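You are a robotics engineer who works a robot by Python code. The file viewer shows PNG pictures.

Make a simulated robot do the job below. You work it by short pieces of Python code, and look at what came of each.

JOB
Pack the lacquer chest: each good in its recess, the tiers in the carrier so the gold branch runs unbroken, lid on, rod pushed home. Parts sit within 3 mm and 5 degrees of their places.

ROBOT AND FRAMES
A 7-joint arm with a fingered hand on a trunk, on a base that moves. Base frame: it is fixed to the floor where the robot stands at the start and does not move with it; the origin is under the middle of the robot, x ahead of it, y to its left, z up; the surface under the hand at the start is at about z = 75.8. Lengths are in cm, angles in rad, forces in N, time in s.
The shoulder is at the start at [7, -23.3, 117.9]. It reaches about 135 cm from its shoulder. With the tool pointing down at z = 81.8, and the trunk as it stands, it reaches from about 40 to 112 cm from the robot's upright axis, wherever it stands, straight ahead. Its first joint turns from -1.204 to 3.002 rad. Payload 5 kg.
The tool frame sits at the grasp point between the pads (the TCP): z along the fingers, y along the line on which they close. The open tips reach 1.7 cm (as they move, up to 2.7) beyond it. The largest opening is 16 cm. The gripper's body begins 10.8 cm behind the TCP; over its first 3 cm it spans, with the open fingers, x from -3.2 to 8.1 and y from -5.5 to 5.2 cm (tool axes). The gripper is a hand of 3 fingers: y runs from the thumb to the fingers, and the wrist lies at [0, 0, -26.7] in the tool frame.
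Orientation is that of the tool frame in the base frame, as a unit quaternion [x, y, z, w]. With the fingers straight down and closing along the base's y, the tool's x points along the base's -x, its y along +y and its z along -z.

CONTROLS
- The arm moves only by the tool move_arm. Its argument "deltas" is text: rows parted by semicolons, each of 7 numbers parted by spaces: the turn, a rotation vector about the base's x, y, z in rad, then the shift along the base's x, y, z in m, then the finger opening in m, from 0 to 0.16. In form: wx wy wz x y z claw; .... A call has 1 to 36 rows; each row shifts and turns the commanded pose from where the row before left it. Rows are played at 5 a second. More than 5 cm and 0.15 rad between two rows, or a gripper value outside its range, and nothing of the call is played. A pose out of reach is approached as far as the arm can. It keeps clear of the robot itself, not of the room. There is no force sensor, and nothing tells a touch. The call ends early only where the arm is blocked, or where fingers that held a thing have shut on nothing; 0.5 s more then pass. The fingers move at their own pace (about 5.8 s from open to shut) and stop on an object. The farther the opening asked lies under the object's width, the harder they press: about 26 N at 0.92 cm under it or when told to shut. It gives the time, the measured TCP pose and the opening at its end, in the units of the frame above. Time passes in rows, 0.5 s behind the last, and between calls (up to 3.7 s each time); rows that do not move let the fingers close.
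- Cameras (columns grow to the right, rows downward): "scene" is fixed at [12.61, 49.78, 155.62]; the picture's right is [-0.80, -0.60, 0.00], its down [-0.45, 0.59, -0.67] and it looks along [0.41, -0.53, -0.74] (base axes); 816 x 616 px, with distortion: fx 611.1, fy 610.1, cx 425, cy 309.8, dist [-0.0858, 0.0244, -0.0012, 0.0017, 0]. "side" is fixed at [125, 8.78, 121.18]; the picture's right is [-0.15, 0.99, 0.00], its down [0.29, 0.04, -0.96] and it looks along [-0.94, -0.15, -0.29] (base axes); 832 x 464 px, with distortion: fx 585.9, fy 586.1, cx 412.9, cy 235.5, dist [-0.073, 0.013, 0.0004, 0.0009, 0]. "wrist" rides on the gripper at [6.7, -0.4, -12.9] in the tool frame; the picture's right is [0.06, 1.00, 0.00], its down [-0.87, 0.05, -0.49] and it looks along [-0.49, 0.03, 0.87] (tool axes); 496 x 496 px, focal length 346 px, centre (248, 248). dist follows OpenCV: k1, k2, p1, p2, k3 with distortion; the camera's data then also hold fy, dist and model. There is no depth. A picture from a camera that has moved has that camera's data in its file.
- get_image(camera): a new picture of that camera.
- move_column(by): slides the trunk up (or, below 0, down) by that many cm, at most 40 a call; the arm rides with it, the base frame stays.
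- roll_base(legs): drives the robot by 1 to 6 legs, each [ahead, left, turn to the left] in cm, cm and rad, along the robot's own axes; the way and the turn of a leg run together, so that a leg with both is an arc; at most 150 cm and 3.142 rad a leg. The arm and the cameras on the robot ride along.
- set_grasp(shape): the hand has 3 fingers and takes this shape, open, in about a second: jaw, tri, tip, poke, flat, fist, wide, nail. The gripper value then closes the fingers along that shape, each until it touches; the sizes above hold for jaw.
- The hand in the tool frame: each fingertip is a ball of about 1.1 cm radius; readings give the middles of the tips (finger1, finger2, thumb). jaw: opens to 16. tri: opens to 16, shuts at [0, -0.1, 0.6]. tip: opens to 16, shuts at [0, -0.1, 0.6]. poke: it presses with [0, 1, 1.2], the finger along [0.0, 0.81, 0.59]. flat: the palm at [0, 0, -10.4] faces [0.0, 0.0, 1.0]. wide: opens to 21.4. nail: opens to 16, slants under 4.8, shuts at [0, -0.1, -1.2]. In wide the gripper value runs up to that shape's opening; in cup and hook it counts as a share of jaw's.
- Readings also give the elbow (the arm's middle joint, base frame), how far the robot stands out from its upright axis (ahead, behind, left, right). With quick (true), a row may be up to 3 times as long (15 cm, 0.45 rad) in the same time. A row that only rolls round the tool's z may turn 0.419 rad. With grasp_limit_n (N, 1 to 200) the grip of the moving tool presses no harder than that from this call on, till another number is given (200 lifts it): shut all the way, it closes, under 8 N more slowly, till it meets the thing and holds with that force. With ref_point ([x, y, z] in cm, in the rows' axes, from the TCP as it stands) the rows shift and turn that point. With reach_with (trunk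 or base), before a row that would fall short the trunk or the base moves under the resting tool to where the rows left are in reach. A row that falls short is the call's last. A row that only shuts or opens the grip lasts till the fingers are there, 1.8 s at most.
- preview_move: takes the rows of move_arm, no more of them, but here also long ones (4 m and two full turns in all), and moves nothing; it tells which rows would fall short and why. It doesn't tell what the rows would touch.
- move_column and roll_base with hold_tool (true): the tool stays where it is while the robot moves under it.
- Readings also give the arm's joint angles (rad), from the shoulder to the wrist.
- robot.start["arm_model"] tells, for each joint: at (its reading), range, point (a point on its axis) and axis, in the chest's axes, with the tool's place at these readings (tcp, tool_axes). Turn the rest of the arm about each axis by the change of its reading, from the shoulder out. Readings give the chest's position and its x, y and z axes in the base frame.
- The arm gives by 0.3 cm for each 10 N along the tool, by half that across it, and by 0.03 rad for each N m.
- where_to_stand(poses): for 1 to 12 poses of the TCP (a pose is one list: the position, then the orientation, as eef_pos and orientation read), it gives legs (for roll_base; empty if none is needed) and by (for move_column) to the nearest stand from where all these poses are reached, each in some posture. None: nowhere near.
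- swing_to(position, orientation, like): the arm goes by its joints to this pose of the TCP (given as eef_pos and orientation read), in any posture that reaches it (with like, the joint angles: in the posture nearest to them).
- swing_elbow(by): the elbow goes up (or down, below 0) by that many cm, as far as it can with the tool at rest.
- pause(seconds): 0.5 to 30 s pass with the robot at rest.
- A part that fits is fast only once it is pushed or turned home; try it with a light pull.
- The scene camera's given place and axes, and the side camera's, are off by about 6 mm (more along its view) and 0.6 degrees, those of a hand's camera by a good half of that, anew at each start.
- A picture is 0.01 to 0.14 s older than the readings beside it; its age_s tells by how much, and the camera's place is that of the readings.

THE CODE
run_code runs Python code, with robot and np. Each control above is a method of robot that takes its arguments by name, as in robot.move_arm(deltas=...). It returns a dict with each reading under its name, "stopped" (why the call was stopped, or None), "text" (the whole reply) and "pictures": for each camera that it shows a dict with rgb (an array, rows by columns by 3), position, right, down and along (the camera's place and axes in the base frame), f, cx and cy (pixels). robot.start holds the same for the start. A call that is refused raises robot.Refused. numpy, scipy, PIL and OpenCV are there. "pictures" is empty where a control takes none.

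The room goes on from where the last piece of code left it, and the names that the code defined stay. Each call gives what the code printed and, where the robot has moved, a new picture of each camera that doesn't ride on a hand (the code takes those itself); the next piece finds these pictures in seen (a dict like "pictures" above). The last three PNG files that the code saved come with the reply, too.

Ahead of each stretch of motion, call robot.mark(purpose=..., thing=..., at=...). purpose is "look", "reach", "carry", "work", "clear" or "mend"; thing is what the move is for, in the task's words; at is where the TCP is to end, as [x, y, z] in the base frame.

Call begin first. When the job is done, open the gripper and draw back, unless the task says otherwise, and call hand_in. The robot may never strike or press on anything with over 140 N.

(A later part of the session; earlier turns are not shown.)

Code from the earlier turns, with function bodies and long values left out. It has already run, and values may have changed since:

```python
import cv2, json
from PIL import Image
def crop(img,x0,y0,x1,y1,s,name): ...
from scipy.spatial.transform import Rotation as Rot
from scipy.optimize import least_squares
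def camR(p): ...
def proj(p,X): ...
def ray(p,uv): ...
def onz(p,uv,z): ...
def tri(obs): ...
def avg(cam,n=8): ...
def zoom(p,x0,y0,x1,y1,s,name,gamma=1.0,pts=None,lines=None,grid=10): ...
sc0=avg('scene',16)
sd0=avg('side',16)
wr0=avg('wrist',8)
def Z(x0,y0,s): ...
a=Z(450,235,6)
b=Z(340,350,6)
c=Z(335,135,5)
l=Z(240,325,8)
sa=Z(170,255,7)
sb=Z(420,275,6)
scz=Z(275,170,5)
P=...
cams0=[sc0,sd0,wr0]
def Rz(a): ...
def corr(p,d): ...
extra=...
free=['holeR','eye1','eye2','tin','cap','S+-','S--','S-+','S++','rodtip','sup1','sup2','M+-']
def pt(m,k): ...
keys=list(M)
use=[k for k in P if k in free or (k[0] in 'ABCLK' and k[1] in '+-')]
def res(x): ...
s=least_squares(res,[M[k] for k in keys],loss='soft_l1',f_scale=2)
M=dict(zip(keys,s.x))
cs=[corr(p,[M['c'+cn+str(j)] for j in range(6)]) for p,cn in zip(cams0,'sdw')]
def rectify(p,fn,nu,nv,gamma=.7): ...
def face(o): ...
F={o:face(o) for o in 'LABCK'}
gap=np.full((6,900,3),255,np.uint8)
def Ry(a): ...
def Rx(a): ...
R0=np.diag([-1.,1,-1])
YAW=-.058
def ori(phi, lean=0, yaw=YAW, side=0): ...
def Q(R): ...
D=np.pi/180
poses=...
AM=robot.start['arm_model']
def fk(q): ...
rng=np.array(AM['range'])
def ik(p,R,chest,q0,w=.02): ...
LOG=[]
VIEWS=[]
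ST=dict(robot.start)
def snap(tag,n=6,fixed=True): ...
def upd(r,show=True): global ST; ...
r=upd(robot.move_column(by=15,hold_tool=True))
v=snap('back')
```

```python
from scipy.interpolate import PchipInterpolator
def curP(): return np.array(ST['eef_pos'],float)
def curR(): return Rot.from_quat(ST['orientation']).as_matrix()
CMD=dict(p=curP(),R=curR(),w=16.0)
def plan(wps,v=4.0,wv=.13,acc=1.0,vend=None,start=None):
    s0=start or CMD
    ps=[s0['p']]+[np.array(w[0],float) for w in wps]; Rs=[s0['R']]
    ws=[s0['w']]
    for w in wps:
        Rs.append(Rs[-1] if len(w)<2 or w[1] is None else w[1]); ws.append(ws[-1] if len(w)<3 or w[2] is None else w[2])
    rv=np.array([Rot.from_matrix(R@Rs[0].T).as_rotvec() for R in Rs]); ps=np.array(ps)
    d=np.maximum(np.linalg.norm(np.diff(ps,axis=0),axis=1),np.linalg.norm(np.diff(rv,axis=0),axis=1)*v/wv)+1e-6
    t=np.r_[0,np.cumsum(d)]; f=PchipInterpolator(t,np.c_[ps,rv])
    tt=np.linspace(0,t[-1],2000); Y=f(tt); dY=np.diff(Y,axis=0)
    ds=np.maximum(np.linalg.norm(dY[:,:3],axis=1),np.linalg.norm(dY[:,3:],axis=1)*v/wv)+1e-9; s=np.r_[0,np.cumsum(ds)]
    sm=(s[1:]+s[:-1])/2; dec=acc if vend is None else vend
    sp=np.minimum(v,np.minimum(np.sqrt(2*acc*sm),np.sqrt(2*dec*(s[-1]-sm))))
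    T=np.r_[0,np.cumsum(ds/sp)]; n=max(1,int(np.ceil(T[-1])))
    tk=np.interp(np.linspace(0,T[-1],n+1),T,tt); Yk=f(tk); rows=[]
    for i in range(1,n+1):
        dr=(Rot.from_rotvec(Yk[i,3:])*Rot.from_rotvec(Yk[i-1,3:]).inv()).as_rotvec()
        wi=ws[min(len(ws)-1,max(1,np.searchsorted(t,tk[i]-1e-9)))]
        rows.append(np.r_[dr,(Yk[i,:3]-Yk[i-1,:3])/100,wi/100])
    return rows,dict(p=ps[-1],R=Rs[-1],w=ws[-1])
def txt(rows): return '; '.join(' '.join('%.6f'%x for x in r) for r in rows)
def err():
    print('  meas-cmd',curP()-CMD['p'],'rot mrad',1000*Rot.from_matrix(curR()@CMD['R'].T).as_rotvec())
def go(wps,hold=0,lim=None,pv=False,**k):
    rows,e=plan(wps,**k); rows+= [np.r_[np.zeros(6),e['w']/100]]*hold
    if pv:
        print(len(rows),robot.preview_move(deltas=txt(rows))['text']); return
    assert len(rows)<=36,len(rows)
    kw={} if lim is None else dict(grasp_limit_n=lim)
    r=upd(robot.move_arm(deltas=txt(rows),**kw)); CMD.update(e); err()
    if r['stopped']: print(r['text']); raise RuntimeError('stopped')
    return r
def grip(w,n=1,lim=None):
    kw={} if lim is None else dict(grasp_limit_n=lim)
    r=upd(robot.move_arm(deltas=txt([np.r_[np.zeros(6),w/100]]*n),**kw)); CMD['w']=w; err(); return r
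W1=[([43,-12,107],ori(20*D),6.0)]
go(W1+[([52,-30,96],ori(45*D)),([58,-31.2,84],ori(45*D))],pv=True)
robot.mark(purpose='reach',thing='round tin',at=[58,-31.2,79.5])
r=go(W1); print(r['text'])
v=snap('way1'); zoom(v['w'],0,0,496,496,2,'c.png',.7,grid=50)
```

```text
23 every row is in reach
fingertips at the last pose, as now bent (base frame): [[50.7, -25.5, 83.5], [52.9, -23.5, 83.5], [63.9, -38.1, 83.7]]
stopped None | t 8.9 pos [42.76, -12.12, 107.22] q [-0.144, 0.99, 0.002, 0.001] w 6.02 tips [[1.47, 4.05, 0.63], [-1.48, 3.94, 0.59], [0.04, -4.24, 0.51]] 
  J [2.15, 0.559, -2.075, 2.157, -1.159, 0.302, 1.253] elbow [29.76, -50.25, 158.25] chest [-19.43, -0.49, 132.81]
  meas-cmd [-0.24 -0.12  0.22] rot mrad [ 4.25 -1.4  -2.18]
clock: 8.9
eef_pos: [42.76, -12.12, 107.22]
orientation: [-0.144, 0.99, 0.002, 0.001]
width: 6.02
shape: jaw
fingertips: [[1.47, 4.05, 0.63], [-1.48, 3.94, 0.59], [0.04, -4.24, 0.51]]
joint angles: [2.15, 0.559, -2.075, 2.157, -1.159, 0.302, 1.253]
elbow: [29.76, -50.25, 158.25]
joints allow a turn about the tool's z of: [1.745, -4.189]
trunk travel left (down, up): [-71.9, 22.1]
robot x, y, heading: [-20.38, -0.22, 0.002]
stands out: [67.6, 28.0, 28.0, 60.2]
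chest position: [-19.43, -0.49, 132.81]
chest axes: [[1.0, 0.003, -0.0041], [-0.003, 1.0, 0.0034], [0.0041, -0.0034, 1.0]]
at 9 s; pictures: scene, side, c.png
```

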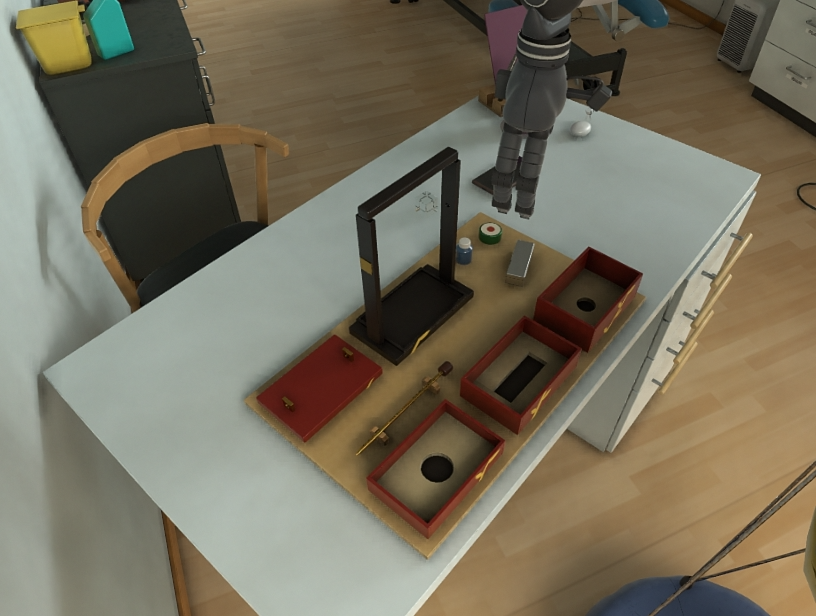

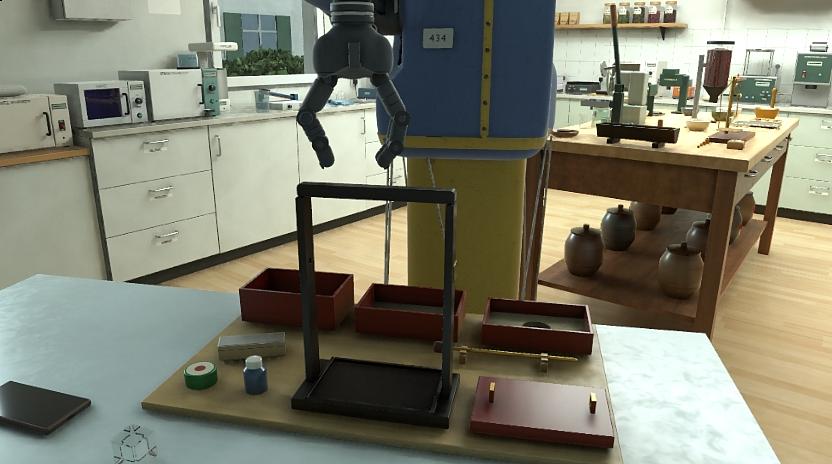

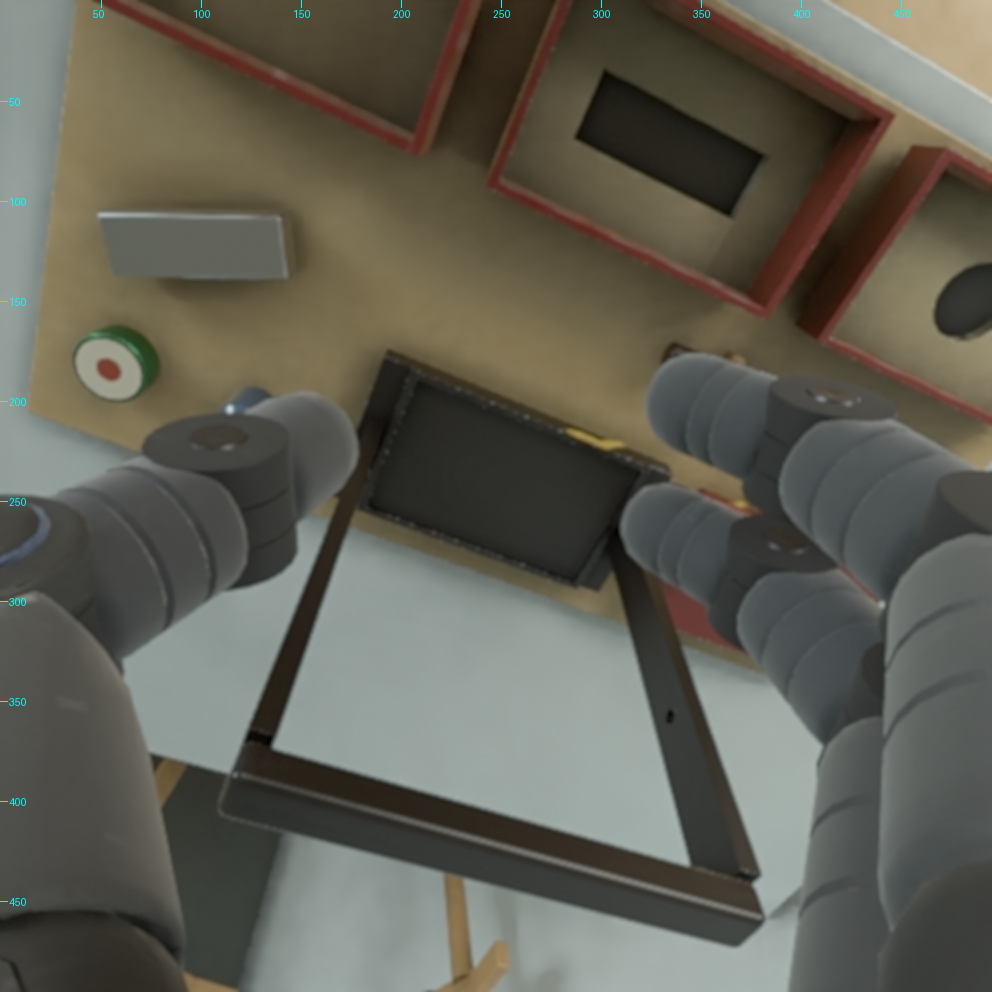

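```python
# ---------- parametric scene model ----------
M={k:float(v) for k,v in M.items() if not any(k.startswith(f) and k[len(f):] in('0','1','2') for f in free)}
M.update(wall=.5,pin=8.8,pth=1.25,pw=2.6,ptop=27.4,barw=1.9,barh=1.7,
 Tx=57.95,Ty=-31.15,Tr=2.03,Th=2.15,Ox=58.43,Oy=-22.75,Or=1.43,Oh=3.1,Ocr=1.0,Och=4.65,
 Sx=48.8,Sy=-27.35,Sa=.345,SW=3.35,SL=9.8,Sh=2.35,
 zi=1.75,rCx=0.,rCy=-.3,rCr=2.3,rAx=0.,rAy=1.,rAr=1.7,rBx=0.,rBy=0.,rBW=3.9,rBL=10.2,
 ey=6.25,eW=2.,eT=.6,eH=1.8)
def boxm(name,c,h,R=np.eye(3),**k): return dict(n=name,t='b',c=np.array(c,float),h=np.array(h,float),R=R,**k)
def pose(m,o,state):
    s=state.get(o,'')
    if s is None: return None
    if s=='': return Rz(m.get(o+'a',0)),np.array([m[o+'x'],m[o+'y'],m['zb']])
    k=o+'_'+s
    return Rz(m[k+'a'])@Ry(m[k+'p'])@Rx(m[k+'r']),np.array([m[k+'x'],m[k+'y'],m[k+'z']])
def prims(m,state):
    out=[]
    def add(o,name,c,h,t='b',**k):
        R,p=ps; b=boxm(name,R@np.array(c,float)+p,h,R,**k); b['t']=t; b['o']=o; out.append(b)
    for o in 'ABC':
        ps=pose(m,o,state)
        if ps is None: continue
        h=m['h'+o]
        add(o,o,[0,0,m['foot']+h/2],[m['W']/2,m['L']/2,h/2],hollow=(m['wall'],m['zi']-m['foot']))
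        add(o,o+'in',[0,0,m['foot']+h],[m['W']/2-m['wall'],m['L']/2-m['wall'],0],'rh')
        if o=='B': add(o,'rB',[m['rBx'],m['rBy'],m['zi']],[m['rBW']/2,m['rBL']/2,0],'rh')
        else: add(o,'r'+o,[m['r'+o+'x'],m['r'+o+'y'],m['zi']],[m['r'+o+'r']]*2+[0],'ch')
    ps=pose(m,'L',state)
    if ps is not None:
        add('L','L',[0,0,m['foot']+m['hL']/2],[m['W']/2,m['L']/2,m['hL']/2])
        for s in(-1,1): add('L','eye%d'%s,[0,s*m['ey'],m['foot']+m['hL']+m['eH']/2],[m['eW']/2,m['eT']/2,m['eH']/2])
    ps=pose(m,'K',state)
    add('K','K',[0,0,m['Kh']/2],[m['KW']/2,m['KL']/2,m['Kh']/2],skip=lambda ax,s1,s2:(ax==1 and s1>0))
    add('K','Krim',[0,0,m['Kh']+m['foot']/2],[m['W']/2,m['L']/2,m['foot']/2],skip=lambda ax,s1,s2:not(ax==1 and s1>0))
    for s in(-1,1): add('K','post%d'%s,[0,s*(m['pin']+m['pth']/2),(m['Kh']+m['ptop'])/2],[m['pw']/2,m['pth']/2,(m['ptop']-m['Kh'])/2],skip=lambda ax,s1,s2:ax!=2)
    add('K','bar',[0,0,m['ptop']+m['barh']/2],[m['barw']/2,m['pin']+m['pth'],m['barh']/2],skip=lambda *a:True)
    ps=pose(m,'S',state)
    if ps is not None: add('S','S',[0,0,m['Sh']/2],[m['SW']/2,m['SL']/2,m['Sh']/2],toponly=True)
    ps=pose(m,'T',state)
    if ps is not None: add('T','T',[0,0,m['Th']/2],[m['Tr'],m['Tr'],m['Th']/2],'c')
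    ps=pose(m,'O',state)
    if ps is not None:
        add('O','O',[0,0,m['Oh']/2],[m['Or'],m['Or'],m['Oh']/2],'c'); add('O','Ocap',[0,0,m['Och']-.6],[m['Ocr'],m['Ocr'],.6],'c')
    for fn in EXTRA: out+=fn(m,state)
    return out
EXTRA=[]
def hit_box(o,X,c,h,R):
    a=(o-c)@R; d=(X-o)@R; d=np.where(abs(d)<1e-9,1e-9,d); t1=(-h-a)/d;t2=(h-a)/d
    tn=np.minimum(t1,t2).max(1);tf=np.maximum(t1,t2).min(1); L=np.linalg.norm(d,axis=1)
    return (tn<tf)&(tf>0)&(tn<1-.25/L)
def solids(b):
    if b['t'] in('rh','ch'): return []
    if 'hollow' in b:
        w,zi=b['hollow'];h=b['h'];R=b['R'];c=b['c']
        return [(c+R@[s*(h[0]-w/2),0,0],np.array([w/2,h[1],h[2]]),R) for s in(-1,1)]+[(c+R@[0,s*(h[1]-w/2),0],np.array([h[0],w/2,h[2]]),R) for s in(-1,1)]+[(c+R@[0,0,-h[2]+zi/2],np.array([h[0],h[1],zi/2]),R)]
    return [(b['c'],b['h']*([.92,.92,1] if b['t']=='c' else 1),b['R'])]
def hand_spheres(st):
    S=[]
    for i,t in enumerate(st['fingertips']):
        t=np.array(t); sg=-1 if i==2 else 1; y=abs(t[1])
        base=np.array([(1.5,-1.5,0)[i],sg*3.3,-10.4]); pip=np.array([base[0]*.6+t[0]*.4,sg*np.interp(y,[1.1,4,9,12],[4.3,5.8,7.1,7.9]),-5.0]); dip=np.array([t[0],sg*np.interp(y,[1.1,4,9,12],[2.5,5.0,8.7,10.5]),t[2]-2.1])
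        for p,q,r0,r1 in((base,pip,1.6,1.55),(pip,dip,1.5,1.4),(dip,t,1.3,1.1)):
            for u in np.linspace(0,1,6): S.append(np.r_[p+(q-p)*u,r0+(r1-r0)*u])
    body=[[0,2,-13.5,3.6],[0,-2.2,-13.5,3.6],[0,0,-17,3.6],[0,0,-21,3.5],[0,0,-26,5],[0,0,-33,6],[6.9,-.4,-14,2.0],[4.5,0,-14,1.2]]
    R=Rot.from_quat(st['orientation']).as_matrix(); S=np.array(S+body); S[:,:3]=S[:,:3]@R.T+st['eef_pos']; return S,len(body)
def visible(cam,X,pr,st,wrist,own,grow=.12):
    o=np.array(cam['position']); vis=np.ones(len(X),bool)
    for b in pr:
        for c,h,R in solids(b):
            if b['n']==own['n'] and 'hollow' not in b: continue
            vis&=~hit_box(o,X,c,h+(grow if b['o']!=own['o'] or b['n'][:3] in('pos','bar') else -.02),R)
    S,nb=hand_spheres(st)
    if wrist: S=S[:-nb]
    d=X-o;L=np.linalg.norm(d,axis=1);d=d/L[:,None]; t=np.clip(d@(S[:,:3]-o).T,0,L[:,None]+.5)
    dist=np.linalg.norm(o+d[:,None]*t[...,None]-S[None,:,:3],axis=2)
    return vis&(dist>S[:,3]+(.15 if wrist else .7)).all(1)
def samples(b,cam,step=5):
    # returns unit-local coords u (X=c+R@(u*h)) and tangents
    o=(np.array(cam['position'])-b['c'])@b['R']; h=b['h']; U=[];T=[];E=[]; sc=cam['f']/np.linalg.norm(o)
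    def seg(ax,u0,e):
        n=int(np.clip(2*h[ax]*sc/step,1,24)); mg=min(.9,3/(h[ax]*sc))
        for s in (np.linspace(-1+mg,1-mg,n) if n>1 else [0]):
            u=np.array(u0,float);u[ax]=s;U.append(u);T.append(np.eye(3)[ax]);E.append(e)
    if b['t']=='b':
        for ax in range(3):
            a1,a2=(ax+1)%3,(ax+2)%3
            for s1 in(-1,1):
                for s2 in(-1,1):
                    if 'skip' in b and b['skip'](ax,s1,s2): continue
                    u=np.zeros(3);u[a1]=s1;u[a2]=s2
                    f1=s1*o[a1]>h[a1];f2=s2*o[a2]>h[a2]
                    if b.get('toponly'):
                        if u[2]==1: seg(ax,u,(ax,s1,s2))
                    elif f1!=f2: seg(ax,u,(ax,s1,s2))
    elif b['t']=='rh':
        for ax in(0,1):
            for s in(-1,1):
                if s*o[1-ax]>h[1-ax]-(0 if b['n'].endswith('in') else .0):
                    u=np.zeros(3);u[1-ax]=s;seg(ax,u,(ax,s))
    else:
        for a_ in np.linspace(0,2*np.pi,int(np.clip(2*np.pi*h[0]*sc/3,12,48)),endpoint=False):
            n=np.array([np.cos(a_),np.sin(a_),0]); fr=o@n>h[0]
            if b['t']=='ch':
                if not fr: continue
                U.append(n)
            elif o[2]>h[2]: U.append(n+[0,0,-1 if fr else 1])
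            else: continue
            T.append([-n[1],n[0],0]);E.append(int(a_/(np.pi/2)))
    return np.array(U),np.array(T,float),E
def getcam(m,v,cn,vi):
    d=np.array([m['c'+cn+str(j)] for j in range(6)])
    if cn=='w': d=d+[m.get('v%d_%d'%(vi,j),0) for j in range(6)]
    return corr(v[cn],d)
def measure(m,vi,cn,rad,only=None):
    v=VIEWS[vi]; cam=getcam(m,v,cn,vi); pr=prims(m,v.get('state',{})); img=cam['f32']; out=[]
    for b in pr:
        if only and b['o'] not in only: continue
        if b['n'] in v.get('hide',()): continue
        U,T,E=samples(b,cam)
        if len(U)==0: continue
        X=(U*b['h'])@b['R'].T+b['c']; zc=(X-cam['position'])@np.array(cam['along'])
        uv=proj(cam,X); t=proj(cam,X+.05*T@b['R'].T)-uv; t/=np.linalg.norm(t,axis=1)[:,None]+1e-12; n=np.c_[-t[:,1],t[:,0]]
        H,Wd=img.shape[:2]; ok=(zc>3)&(uv[:,0]>rad+3)&(uv[:,0]<Wd-rad-4)&(uv[:,1]>rad+3)&(uv[:,1]<H-rad-4)
        if not ok.any(): continue
        ok&=visible(cam,X,pr,v['st'],cn=='w',b)
        if not ok.any(): continue
        U,uv,t,n=U[ok],uv[ok],t[ok],n[ok];E=[e for e,k in zip(E,ok) if k]
        ss=np.arange(-rad-1,rad+1.01,.25); al=(-2,-1,0,1,2) if b['t'] in('b','rh') else(-.7,0,.7)
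        prof=0
        for a_ in al:
            q=(uv[:,None]+n[:,None]*ss[None,:,None]+t[:,None]*a_).astype(np.float32); prof=prof+cv2.remap(img,q[...,0],q[...,1],cv2.INTER_CUBIC)/len(al)
        df=prof[:,6:]-prof[:,:-6]; lum=df.mean(2,keepdims=True); gm=np.sqrt((lum[...,0])**2+3*((df-lum)**2).sum(2)); s2=ss[3:-3]
        k=(gm*np.exp(-.5*(s2/(1.2*rad))**2)).argmax(1); i=np.arange(len(k))
        for _ in range(3):
            k=np.clip(k,1,len(s2)-2); k=k+(gm[i,k+1]>gm[i,k])*1-(gm[i,k-1]>gm[i,k])*1
        good=(k>0)&(k<len(s2)-1); k=np.clip(k,1,len(s2)-2); good&=gm[i,k]>7
        off=s2[k]+.25*np.clip(.5*(gm[i,k-1]-gm[i,k+1])/(gm[i,k-1]-2*gm[i,k]+gm[i,k+1]-1e-9),-1,1)
        if not good.any(): continue
        E=[e for e,k_ in zip(E,good) if k_]; wt=np.array([min(1,np.sqrt(4/E.count(e))) for e in E])
        out.append((b['n'],U[good],(uv+n*off[:,None])[good],n[good],wt))
    return out
PRIOR={}
def fit(vis,keys,rads=(4,2.5,1.5),only=None,verbose=True):
    global M
    m=dict(M); keys=list(keys)
    for k in keys: m.setdefault(k,0.)
    m0=dict(m)
    for rad in rads:
        OB=[(vi,cn,measure(m,vi,cn,rad*(1.5 if cn=='w' else 1),only)) for vi,cn in vis]
        def res(x,split=False):
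            mm=dict(m);mm.update(zip(keys,x)); r=[];cache={};info=[]
            for vi,cn,ob in OB:
                if not ob: continue
                v=VIEWS[vi]; sk=str(v.get('state',{}))
                if sk not in cache: cache[sk]={b['n']:b for b in prims(mm,v.get('state',{}))}
                pr=cache[sk]; cam=getcam(mm,v,cn,vi)
                X=np.vstack([(U*pr[n]['h'])@pr[n]['R'].T+pr[n]['c'] for n,U,_,_,_ in ob])
                e=((proj(cam,X)-np.vstack([o[2] for o in ob]))*np.vstack([o[3] for o in ob])).sum(1); w=np.concatenate([o[4] for o in ob])
                sg=.6 if cn=='w' else .35; z=e/sg; c=max(1.,rad/1.5)
                r.append(w*np.sign(z)*c*np.sqrt(np.log1p((z/c)**2))); info.append((vi,cn,len(e),round(float(np.median(abs(e))),2)))
            pr_=[]
            for k in keys:
                if k[0]=='c' and k[1] in 'sdw' and len(k)==3: pr_.append(mm[k]/((.55 if k[1]=='w' else 1)*(.4,.4,.7,.007,.007,.007)[int(k[2])]))
                elif k[0]=='v' and k[1].isdigit(): pr_.append(mm[k]/(.04 if int(k[-1])<3 else .0012))
                elif k in PRIOR: pr_.append((mm[k]-PRIOR[k][0])/PRIOR[k][1])
                else: pr_.append((mm[k]-m0[k])/(.15 if k[-1] in 'apr' and ('_' in k or k[-1]=='a') else 1.))
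            for fn in XRES: pr_+=list(fn(mm))
            return info if split else np.concatenate(r+[pr_])
        s=least_squares(res,[m[k] for k in keys],x_scale='jac',max_nfev=15); m.update(zip(keys,map(float,s.x)))
    sd=np.sqrt(np.diag(np.linalg.inv(s.jac.T@s.jac)))
    if verbose:
        print(res(s.x,True)); print(', '.join('%s %.3f(%.3f)'%(k,m[k],e) for k,e in zip(keys,sd) if not(k[0]=='v' and k[1].isdigit())))
    M=m; return OB
XRES=[]
def wire(b):
    h=b['h'];L=[]
    if b['t'] in('b','rh'):
        for ax in range(3):
            for s1 in(-1,1):
                for s2 in(-1,1):
                    u=np.zeros((5,3));u[:,ax]=np.linspace(-1,1,5);u[:,(ax+1)%3]=s1;u[:,(ax+2)%3]=s2;L.append(u)
    else:
        a_=np.linspace(0,2*np.pi,33)
        for s in(-1,1): L.append(np.c_[np.cos(a_),np.sin(a_),np.full(33,s)])
    return [(u*h)@b['R'].T+b['c'] for u in L]
def show(vi,cn,name,box=None,s=2,gamma=.65,only=None,extra=(),pts=None,grid=20):
    vi%=len(VIEWS); v=VIEWS[vi];cam=getcam(M,v,cn,vi); H,Wd=cam['rgb'].shape[:2]; L=[]
    for X in [X for b in prims(M,v.get('state',{})) if only is None or b['o'] in only for X in wire(b)]+list(extra):
        X=np.array(X)
        if ((X-cam['position'])@np.array(cam['along'])>2).all(): L.append(proj(cam,X))
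    zoom(cam,*(box or (0,0,Wd,H)),s,name,gamma,lines=L,grid=grid,pts=None if pts is None else proj(cam,pts))
CK=[k for k in M if k[0]=='c']
def VK(*vs): return ['v%d_%d'%(i,j) for i in vs for j in range(6)]
show(1,'w','a.png');show(2,'w','b.png')
zoom(VIEWS[2]['d'],285,0,425,180,6,'c.png',.5)
```

```text
at 9 s; pictures: a.png, b.png, c.png
```

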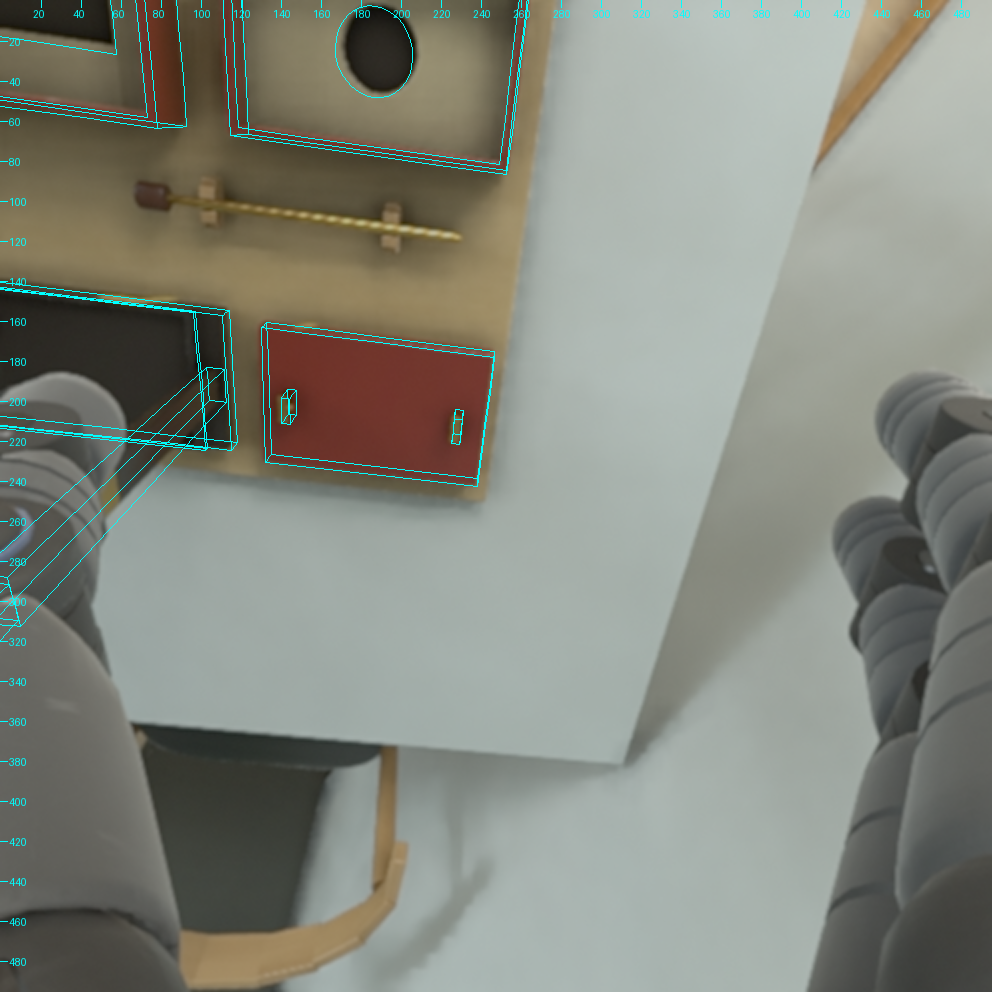

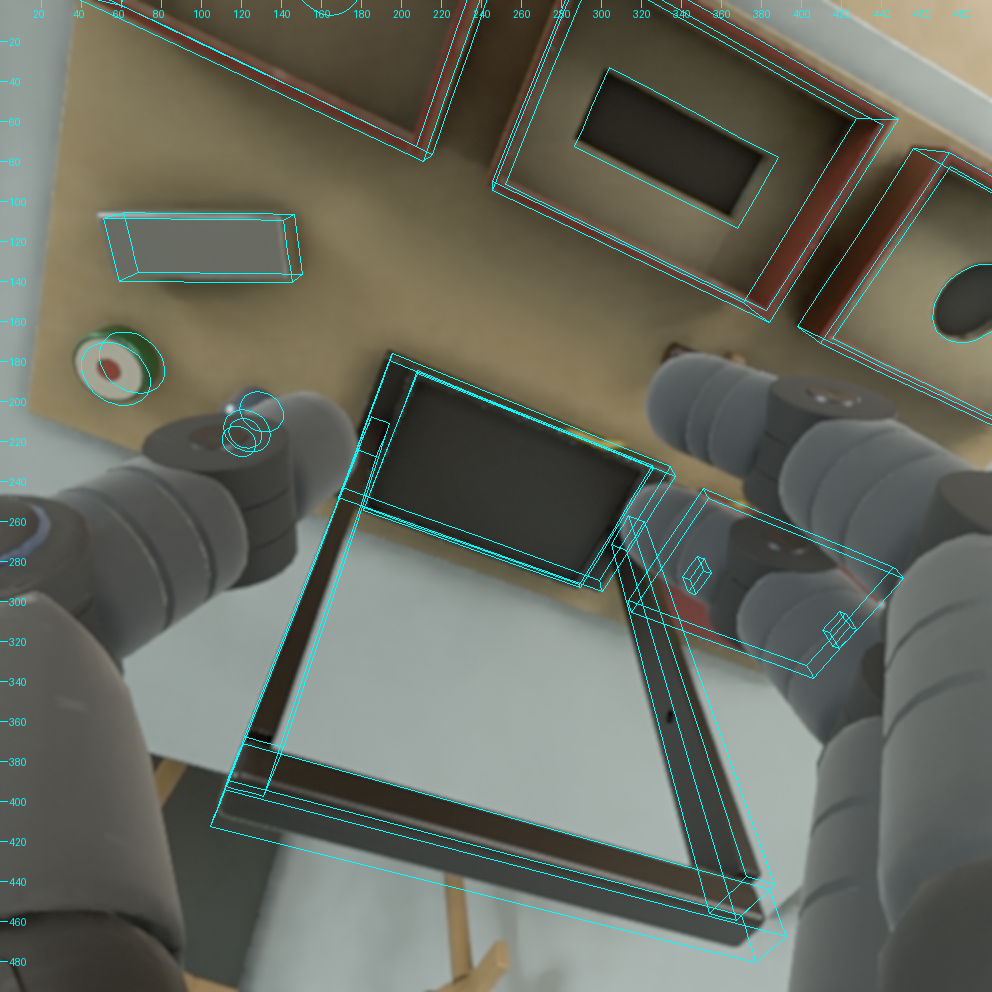

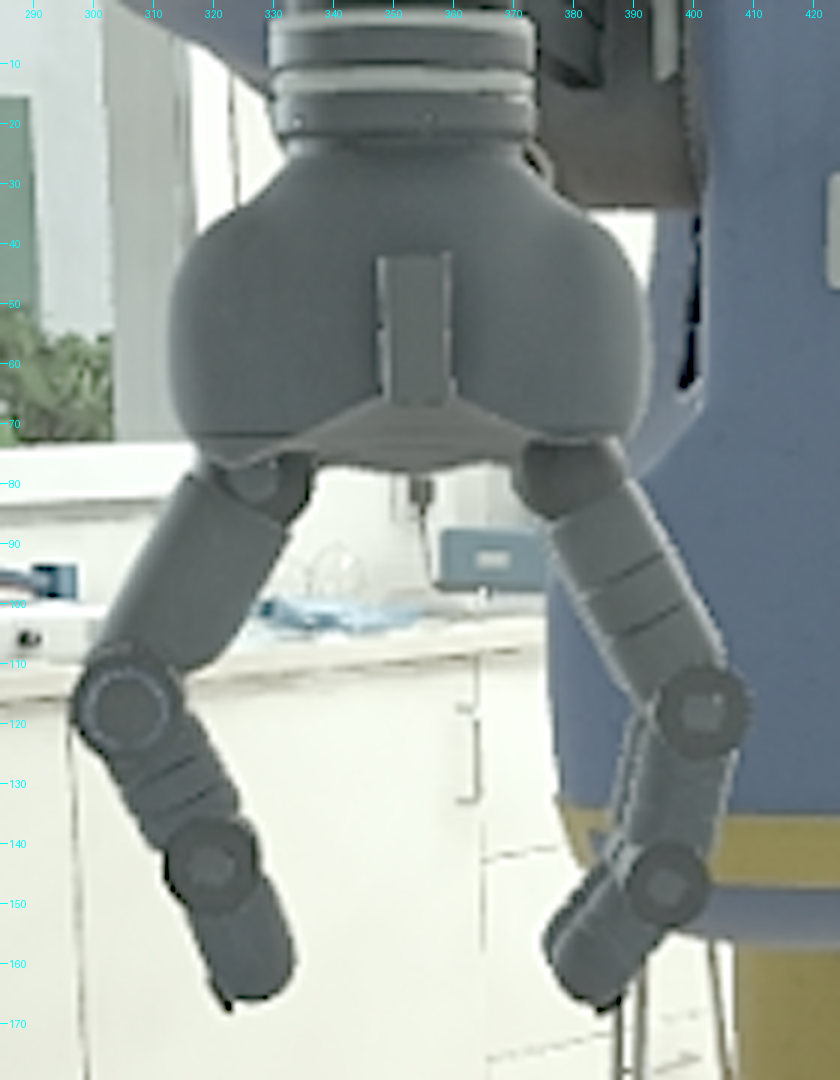

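```python
import time
M['pin']=8.55;M['rCy']=0.;M['rCr']=2.15;M['rBW']=3.65;M['rBL']=9.9
GK=[k for k in M if k not in('barw','barh','Oh') and k[0]!='v']
PRIOR['foot']=(.4,.1);PRIOR['wall']=(.5,.1)
t=time.time()
OB=fit([(0,'s'),(0,'d'),(0,'w'),(1,'w'),(2,'w')],GK+VK(0,1,2),rads=(3.5,2.5,1.5,1.5)); print(time.time()-t)
show(0,'s','a.png',(240,135,660,555),3);show(2,'w','b.png');show(0,'d','c.png',(170,170,630,460),3)
```

```text
[(0, 's', 657, 0.1), (0, 'd', 620, 0.21), (0, 'w', 107, 0.24), (1, 'w', 225, 0.19), (2, 'w', 410, 0.23)]
zb 77.155(0.235), W 10.875(0.027), L 16.873(0.037), foot 0.426(0.028), hA 5.972(0.034), hB 4.557(0.032), hC 3.477(0.038), hL 1.453(0.031), Ax 33.761(0.190), Ay -25.116(0.166), Aa -0.058(0.003), Bx 34.928(0.185), By -4.730(0.160), Ba -0.058(0.002), Cx 36.018(0.187), Cy 15.920(0.166), Ca -0.057(0.003), Lx 59.061(0.168), Ly 15.335(0.153), La -0.058(0.003), Kx 57.341(0.164), Ky -6.015(0.146), Ka -0.057(0.002), KW 10.789(0.053), KL 20.510(0.055), Kh 1.684(0.032), cs0 -0.138(0.219), cs1 -0.214(0.215), cs2 -0.769(0.290), cs3 -0.009(0.001), cs4 -0.004(0.001), cs5 0.000(0.001), cd0 -0.310(0.173), cd1 0.307(0.242), cd2 0.170(0.183), cd3 -0.002(0.001), cd4 -0.008(0.002), cd5 0.001(0.001), cw0 0.093(0.159), cw1 0.054(0.168), cw2 0.068(0.236), cw3 -0.004(0.002), cw4 -0.005(0.001), cw5 0.006(0.002), wall 0.454(0.014), pin 8.806(0.025), pth 0.924(0.026), pw 2.831(0.036), ptop 27.400(1.000), Tx 57.872(0.172), Ty -31.491(0.158), Tr 2.092(0.022), Th 2.015(0.044), Ox 58.352(0.168), Oy -23.034(0.151), Or 1.456(0.021), Ocr 0.936(0.021), Och 4.806(0.030), Sx 48.694(0.176), Sy -27.640(0.158), Sa 0.340(0.006), SW 3.441(0.037), SL 9.942(0.041), Sh 2.492(0.032), zi 1.541(0.078), rCx -0.038(0.022), rCy 0.029(0.023), rCr 2.263(0.024), rAx 0.002(0.058), rAy 0.022(0.122), rAr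 1.600(0.073), rBx -0.010(0.023), rBy -0.009(0.029), rBW 3.444(0.045), rBL 10.036(0.067), ey 6.287(0.017), eW 1.911(0.043), eT 0.541(0.021), eH 1.901(0.044)
6.292075872421265
at 9 s; pictures: a.png, b.png, c.png
```

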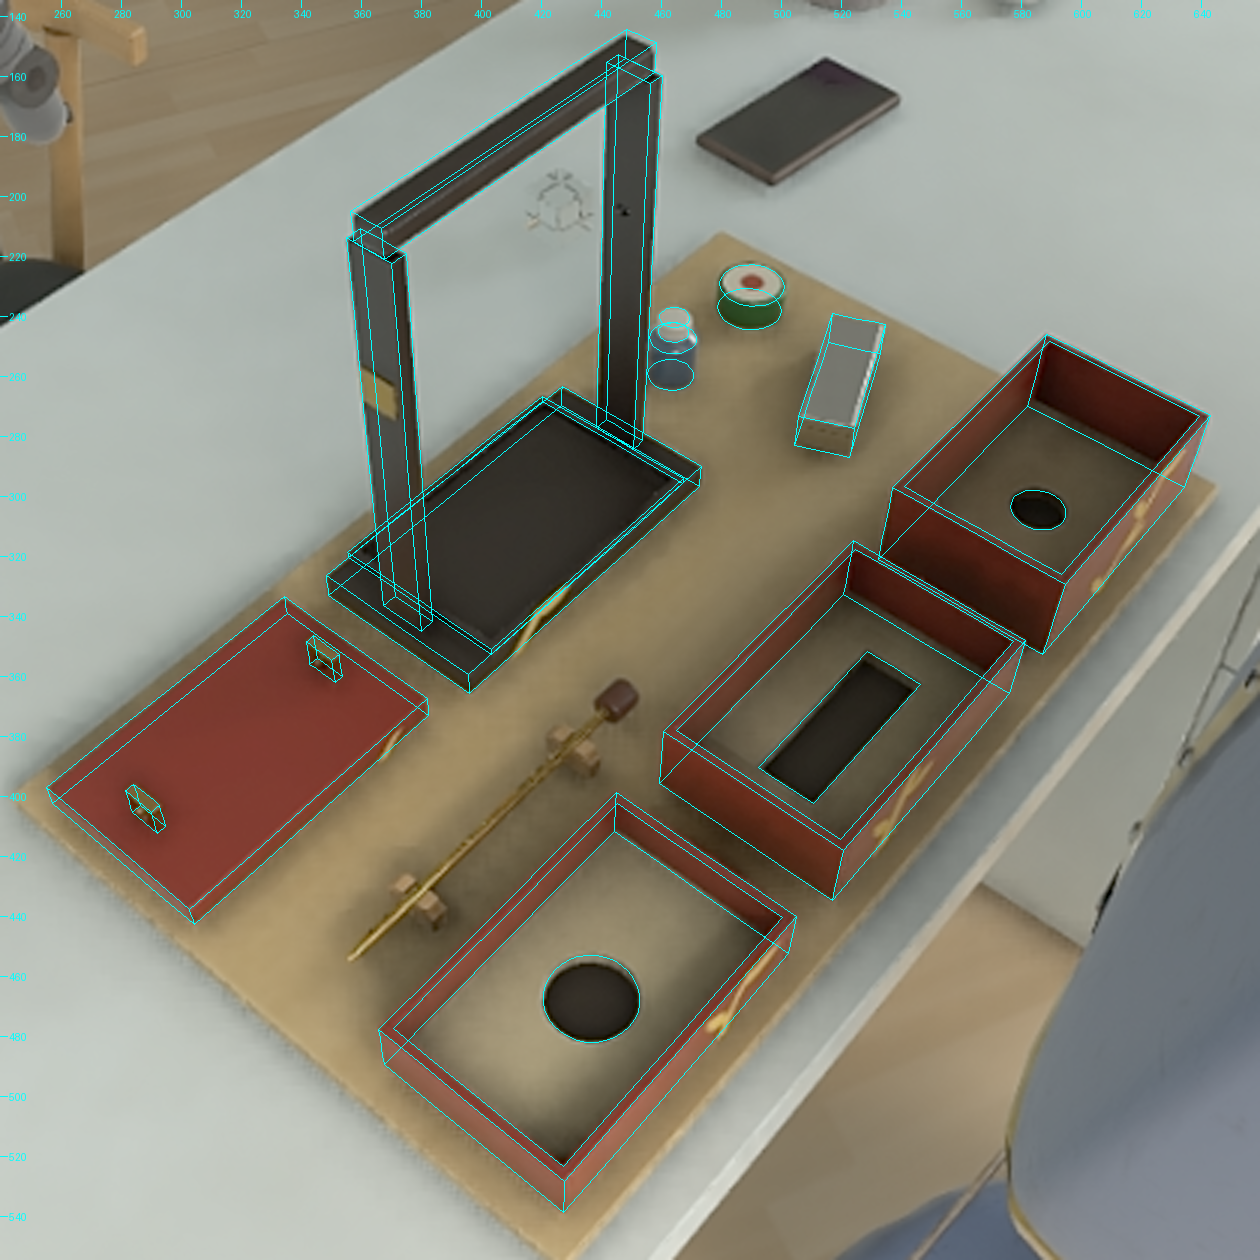

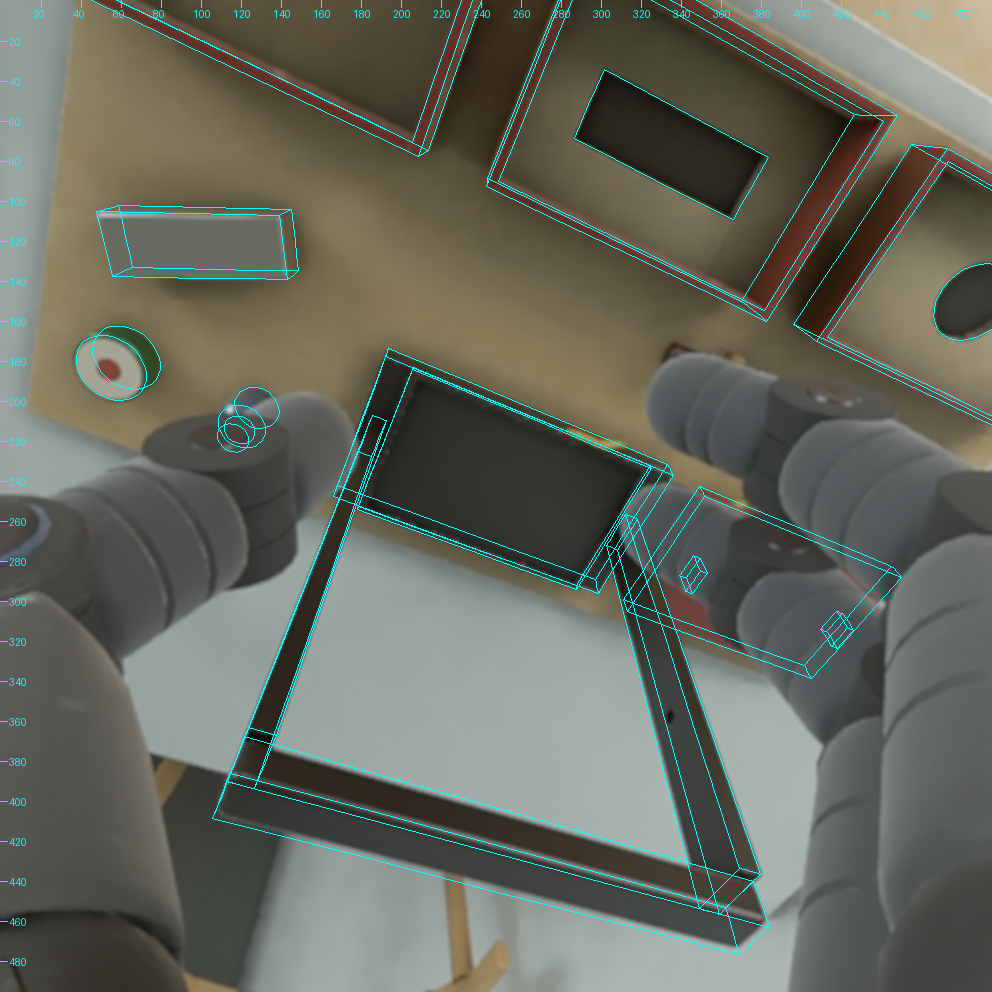

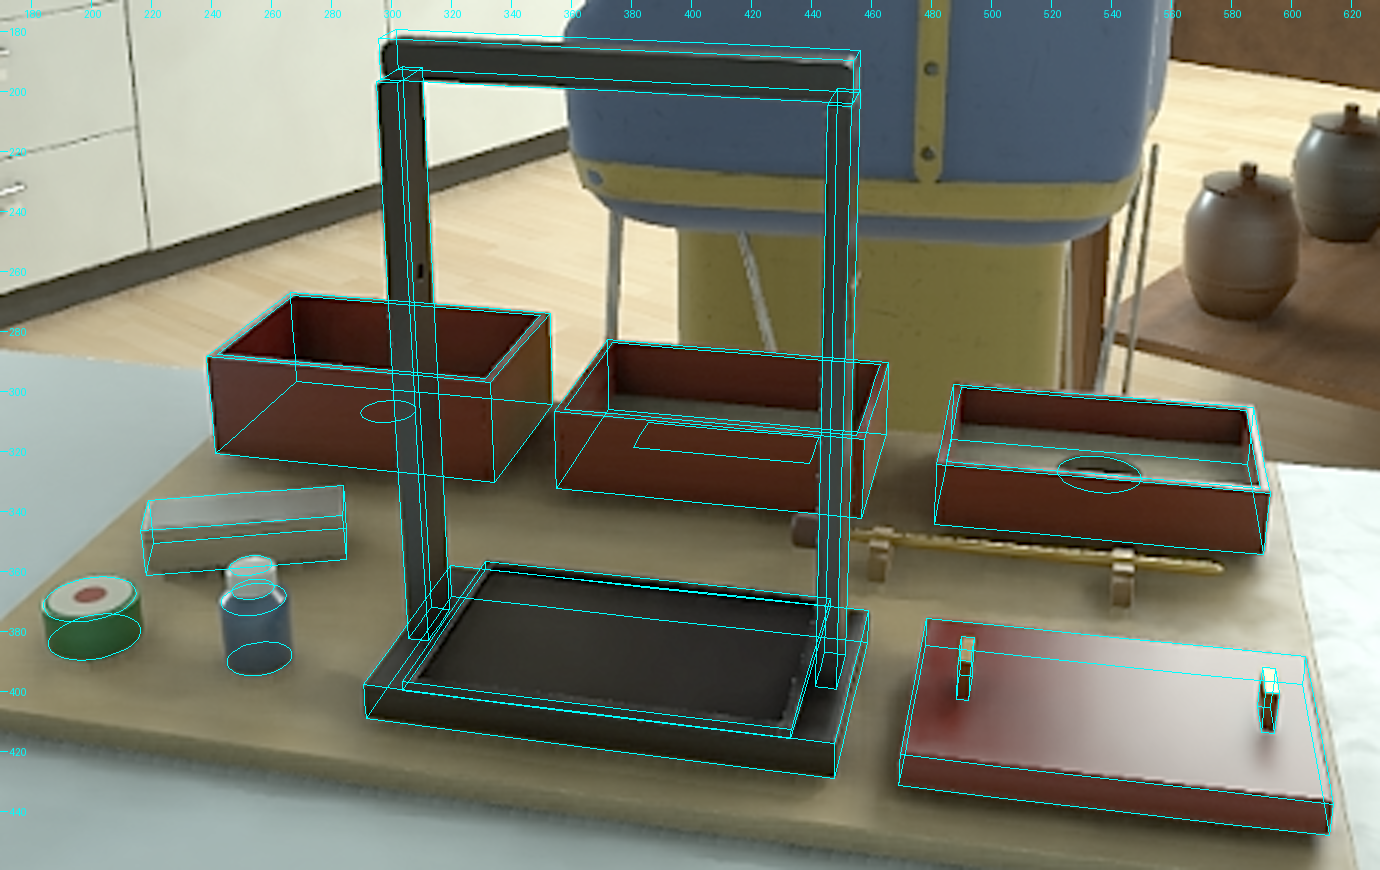

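```python
r=go([([51,-28,97],ori(40*D),5.6),([58.1,-31.4,86],ori(45*D)),([58.1,-31.4,83],ori(45*D))])
v=snap('tin'); show(-1,'w','c.png')
```

```text
stopped None | t 12.4 pos [57.92, -31.34, 83.06] q [-0.357, 0.934, -0.001, 0.001] w 5.51 tips [[1.5, 3.76, 0.66], [-1.53, 3.83, 0.69], [0.0, -4.06, 0.45]] 
  J [1.752, 0.73, -2.154, 1.705, -1.096, 0.066, 0.225] elbow [30.79, -58.2, 138.95] chest [-19.38, -0.69, 132.98]
  meas-cmd [-0.18  0.06  0.06] rot mrad [-1.16 -2.58  2.78]
at 12 s; pictures: scene, side, c.png
```

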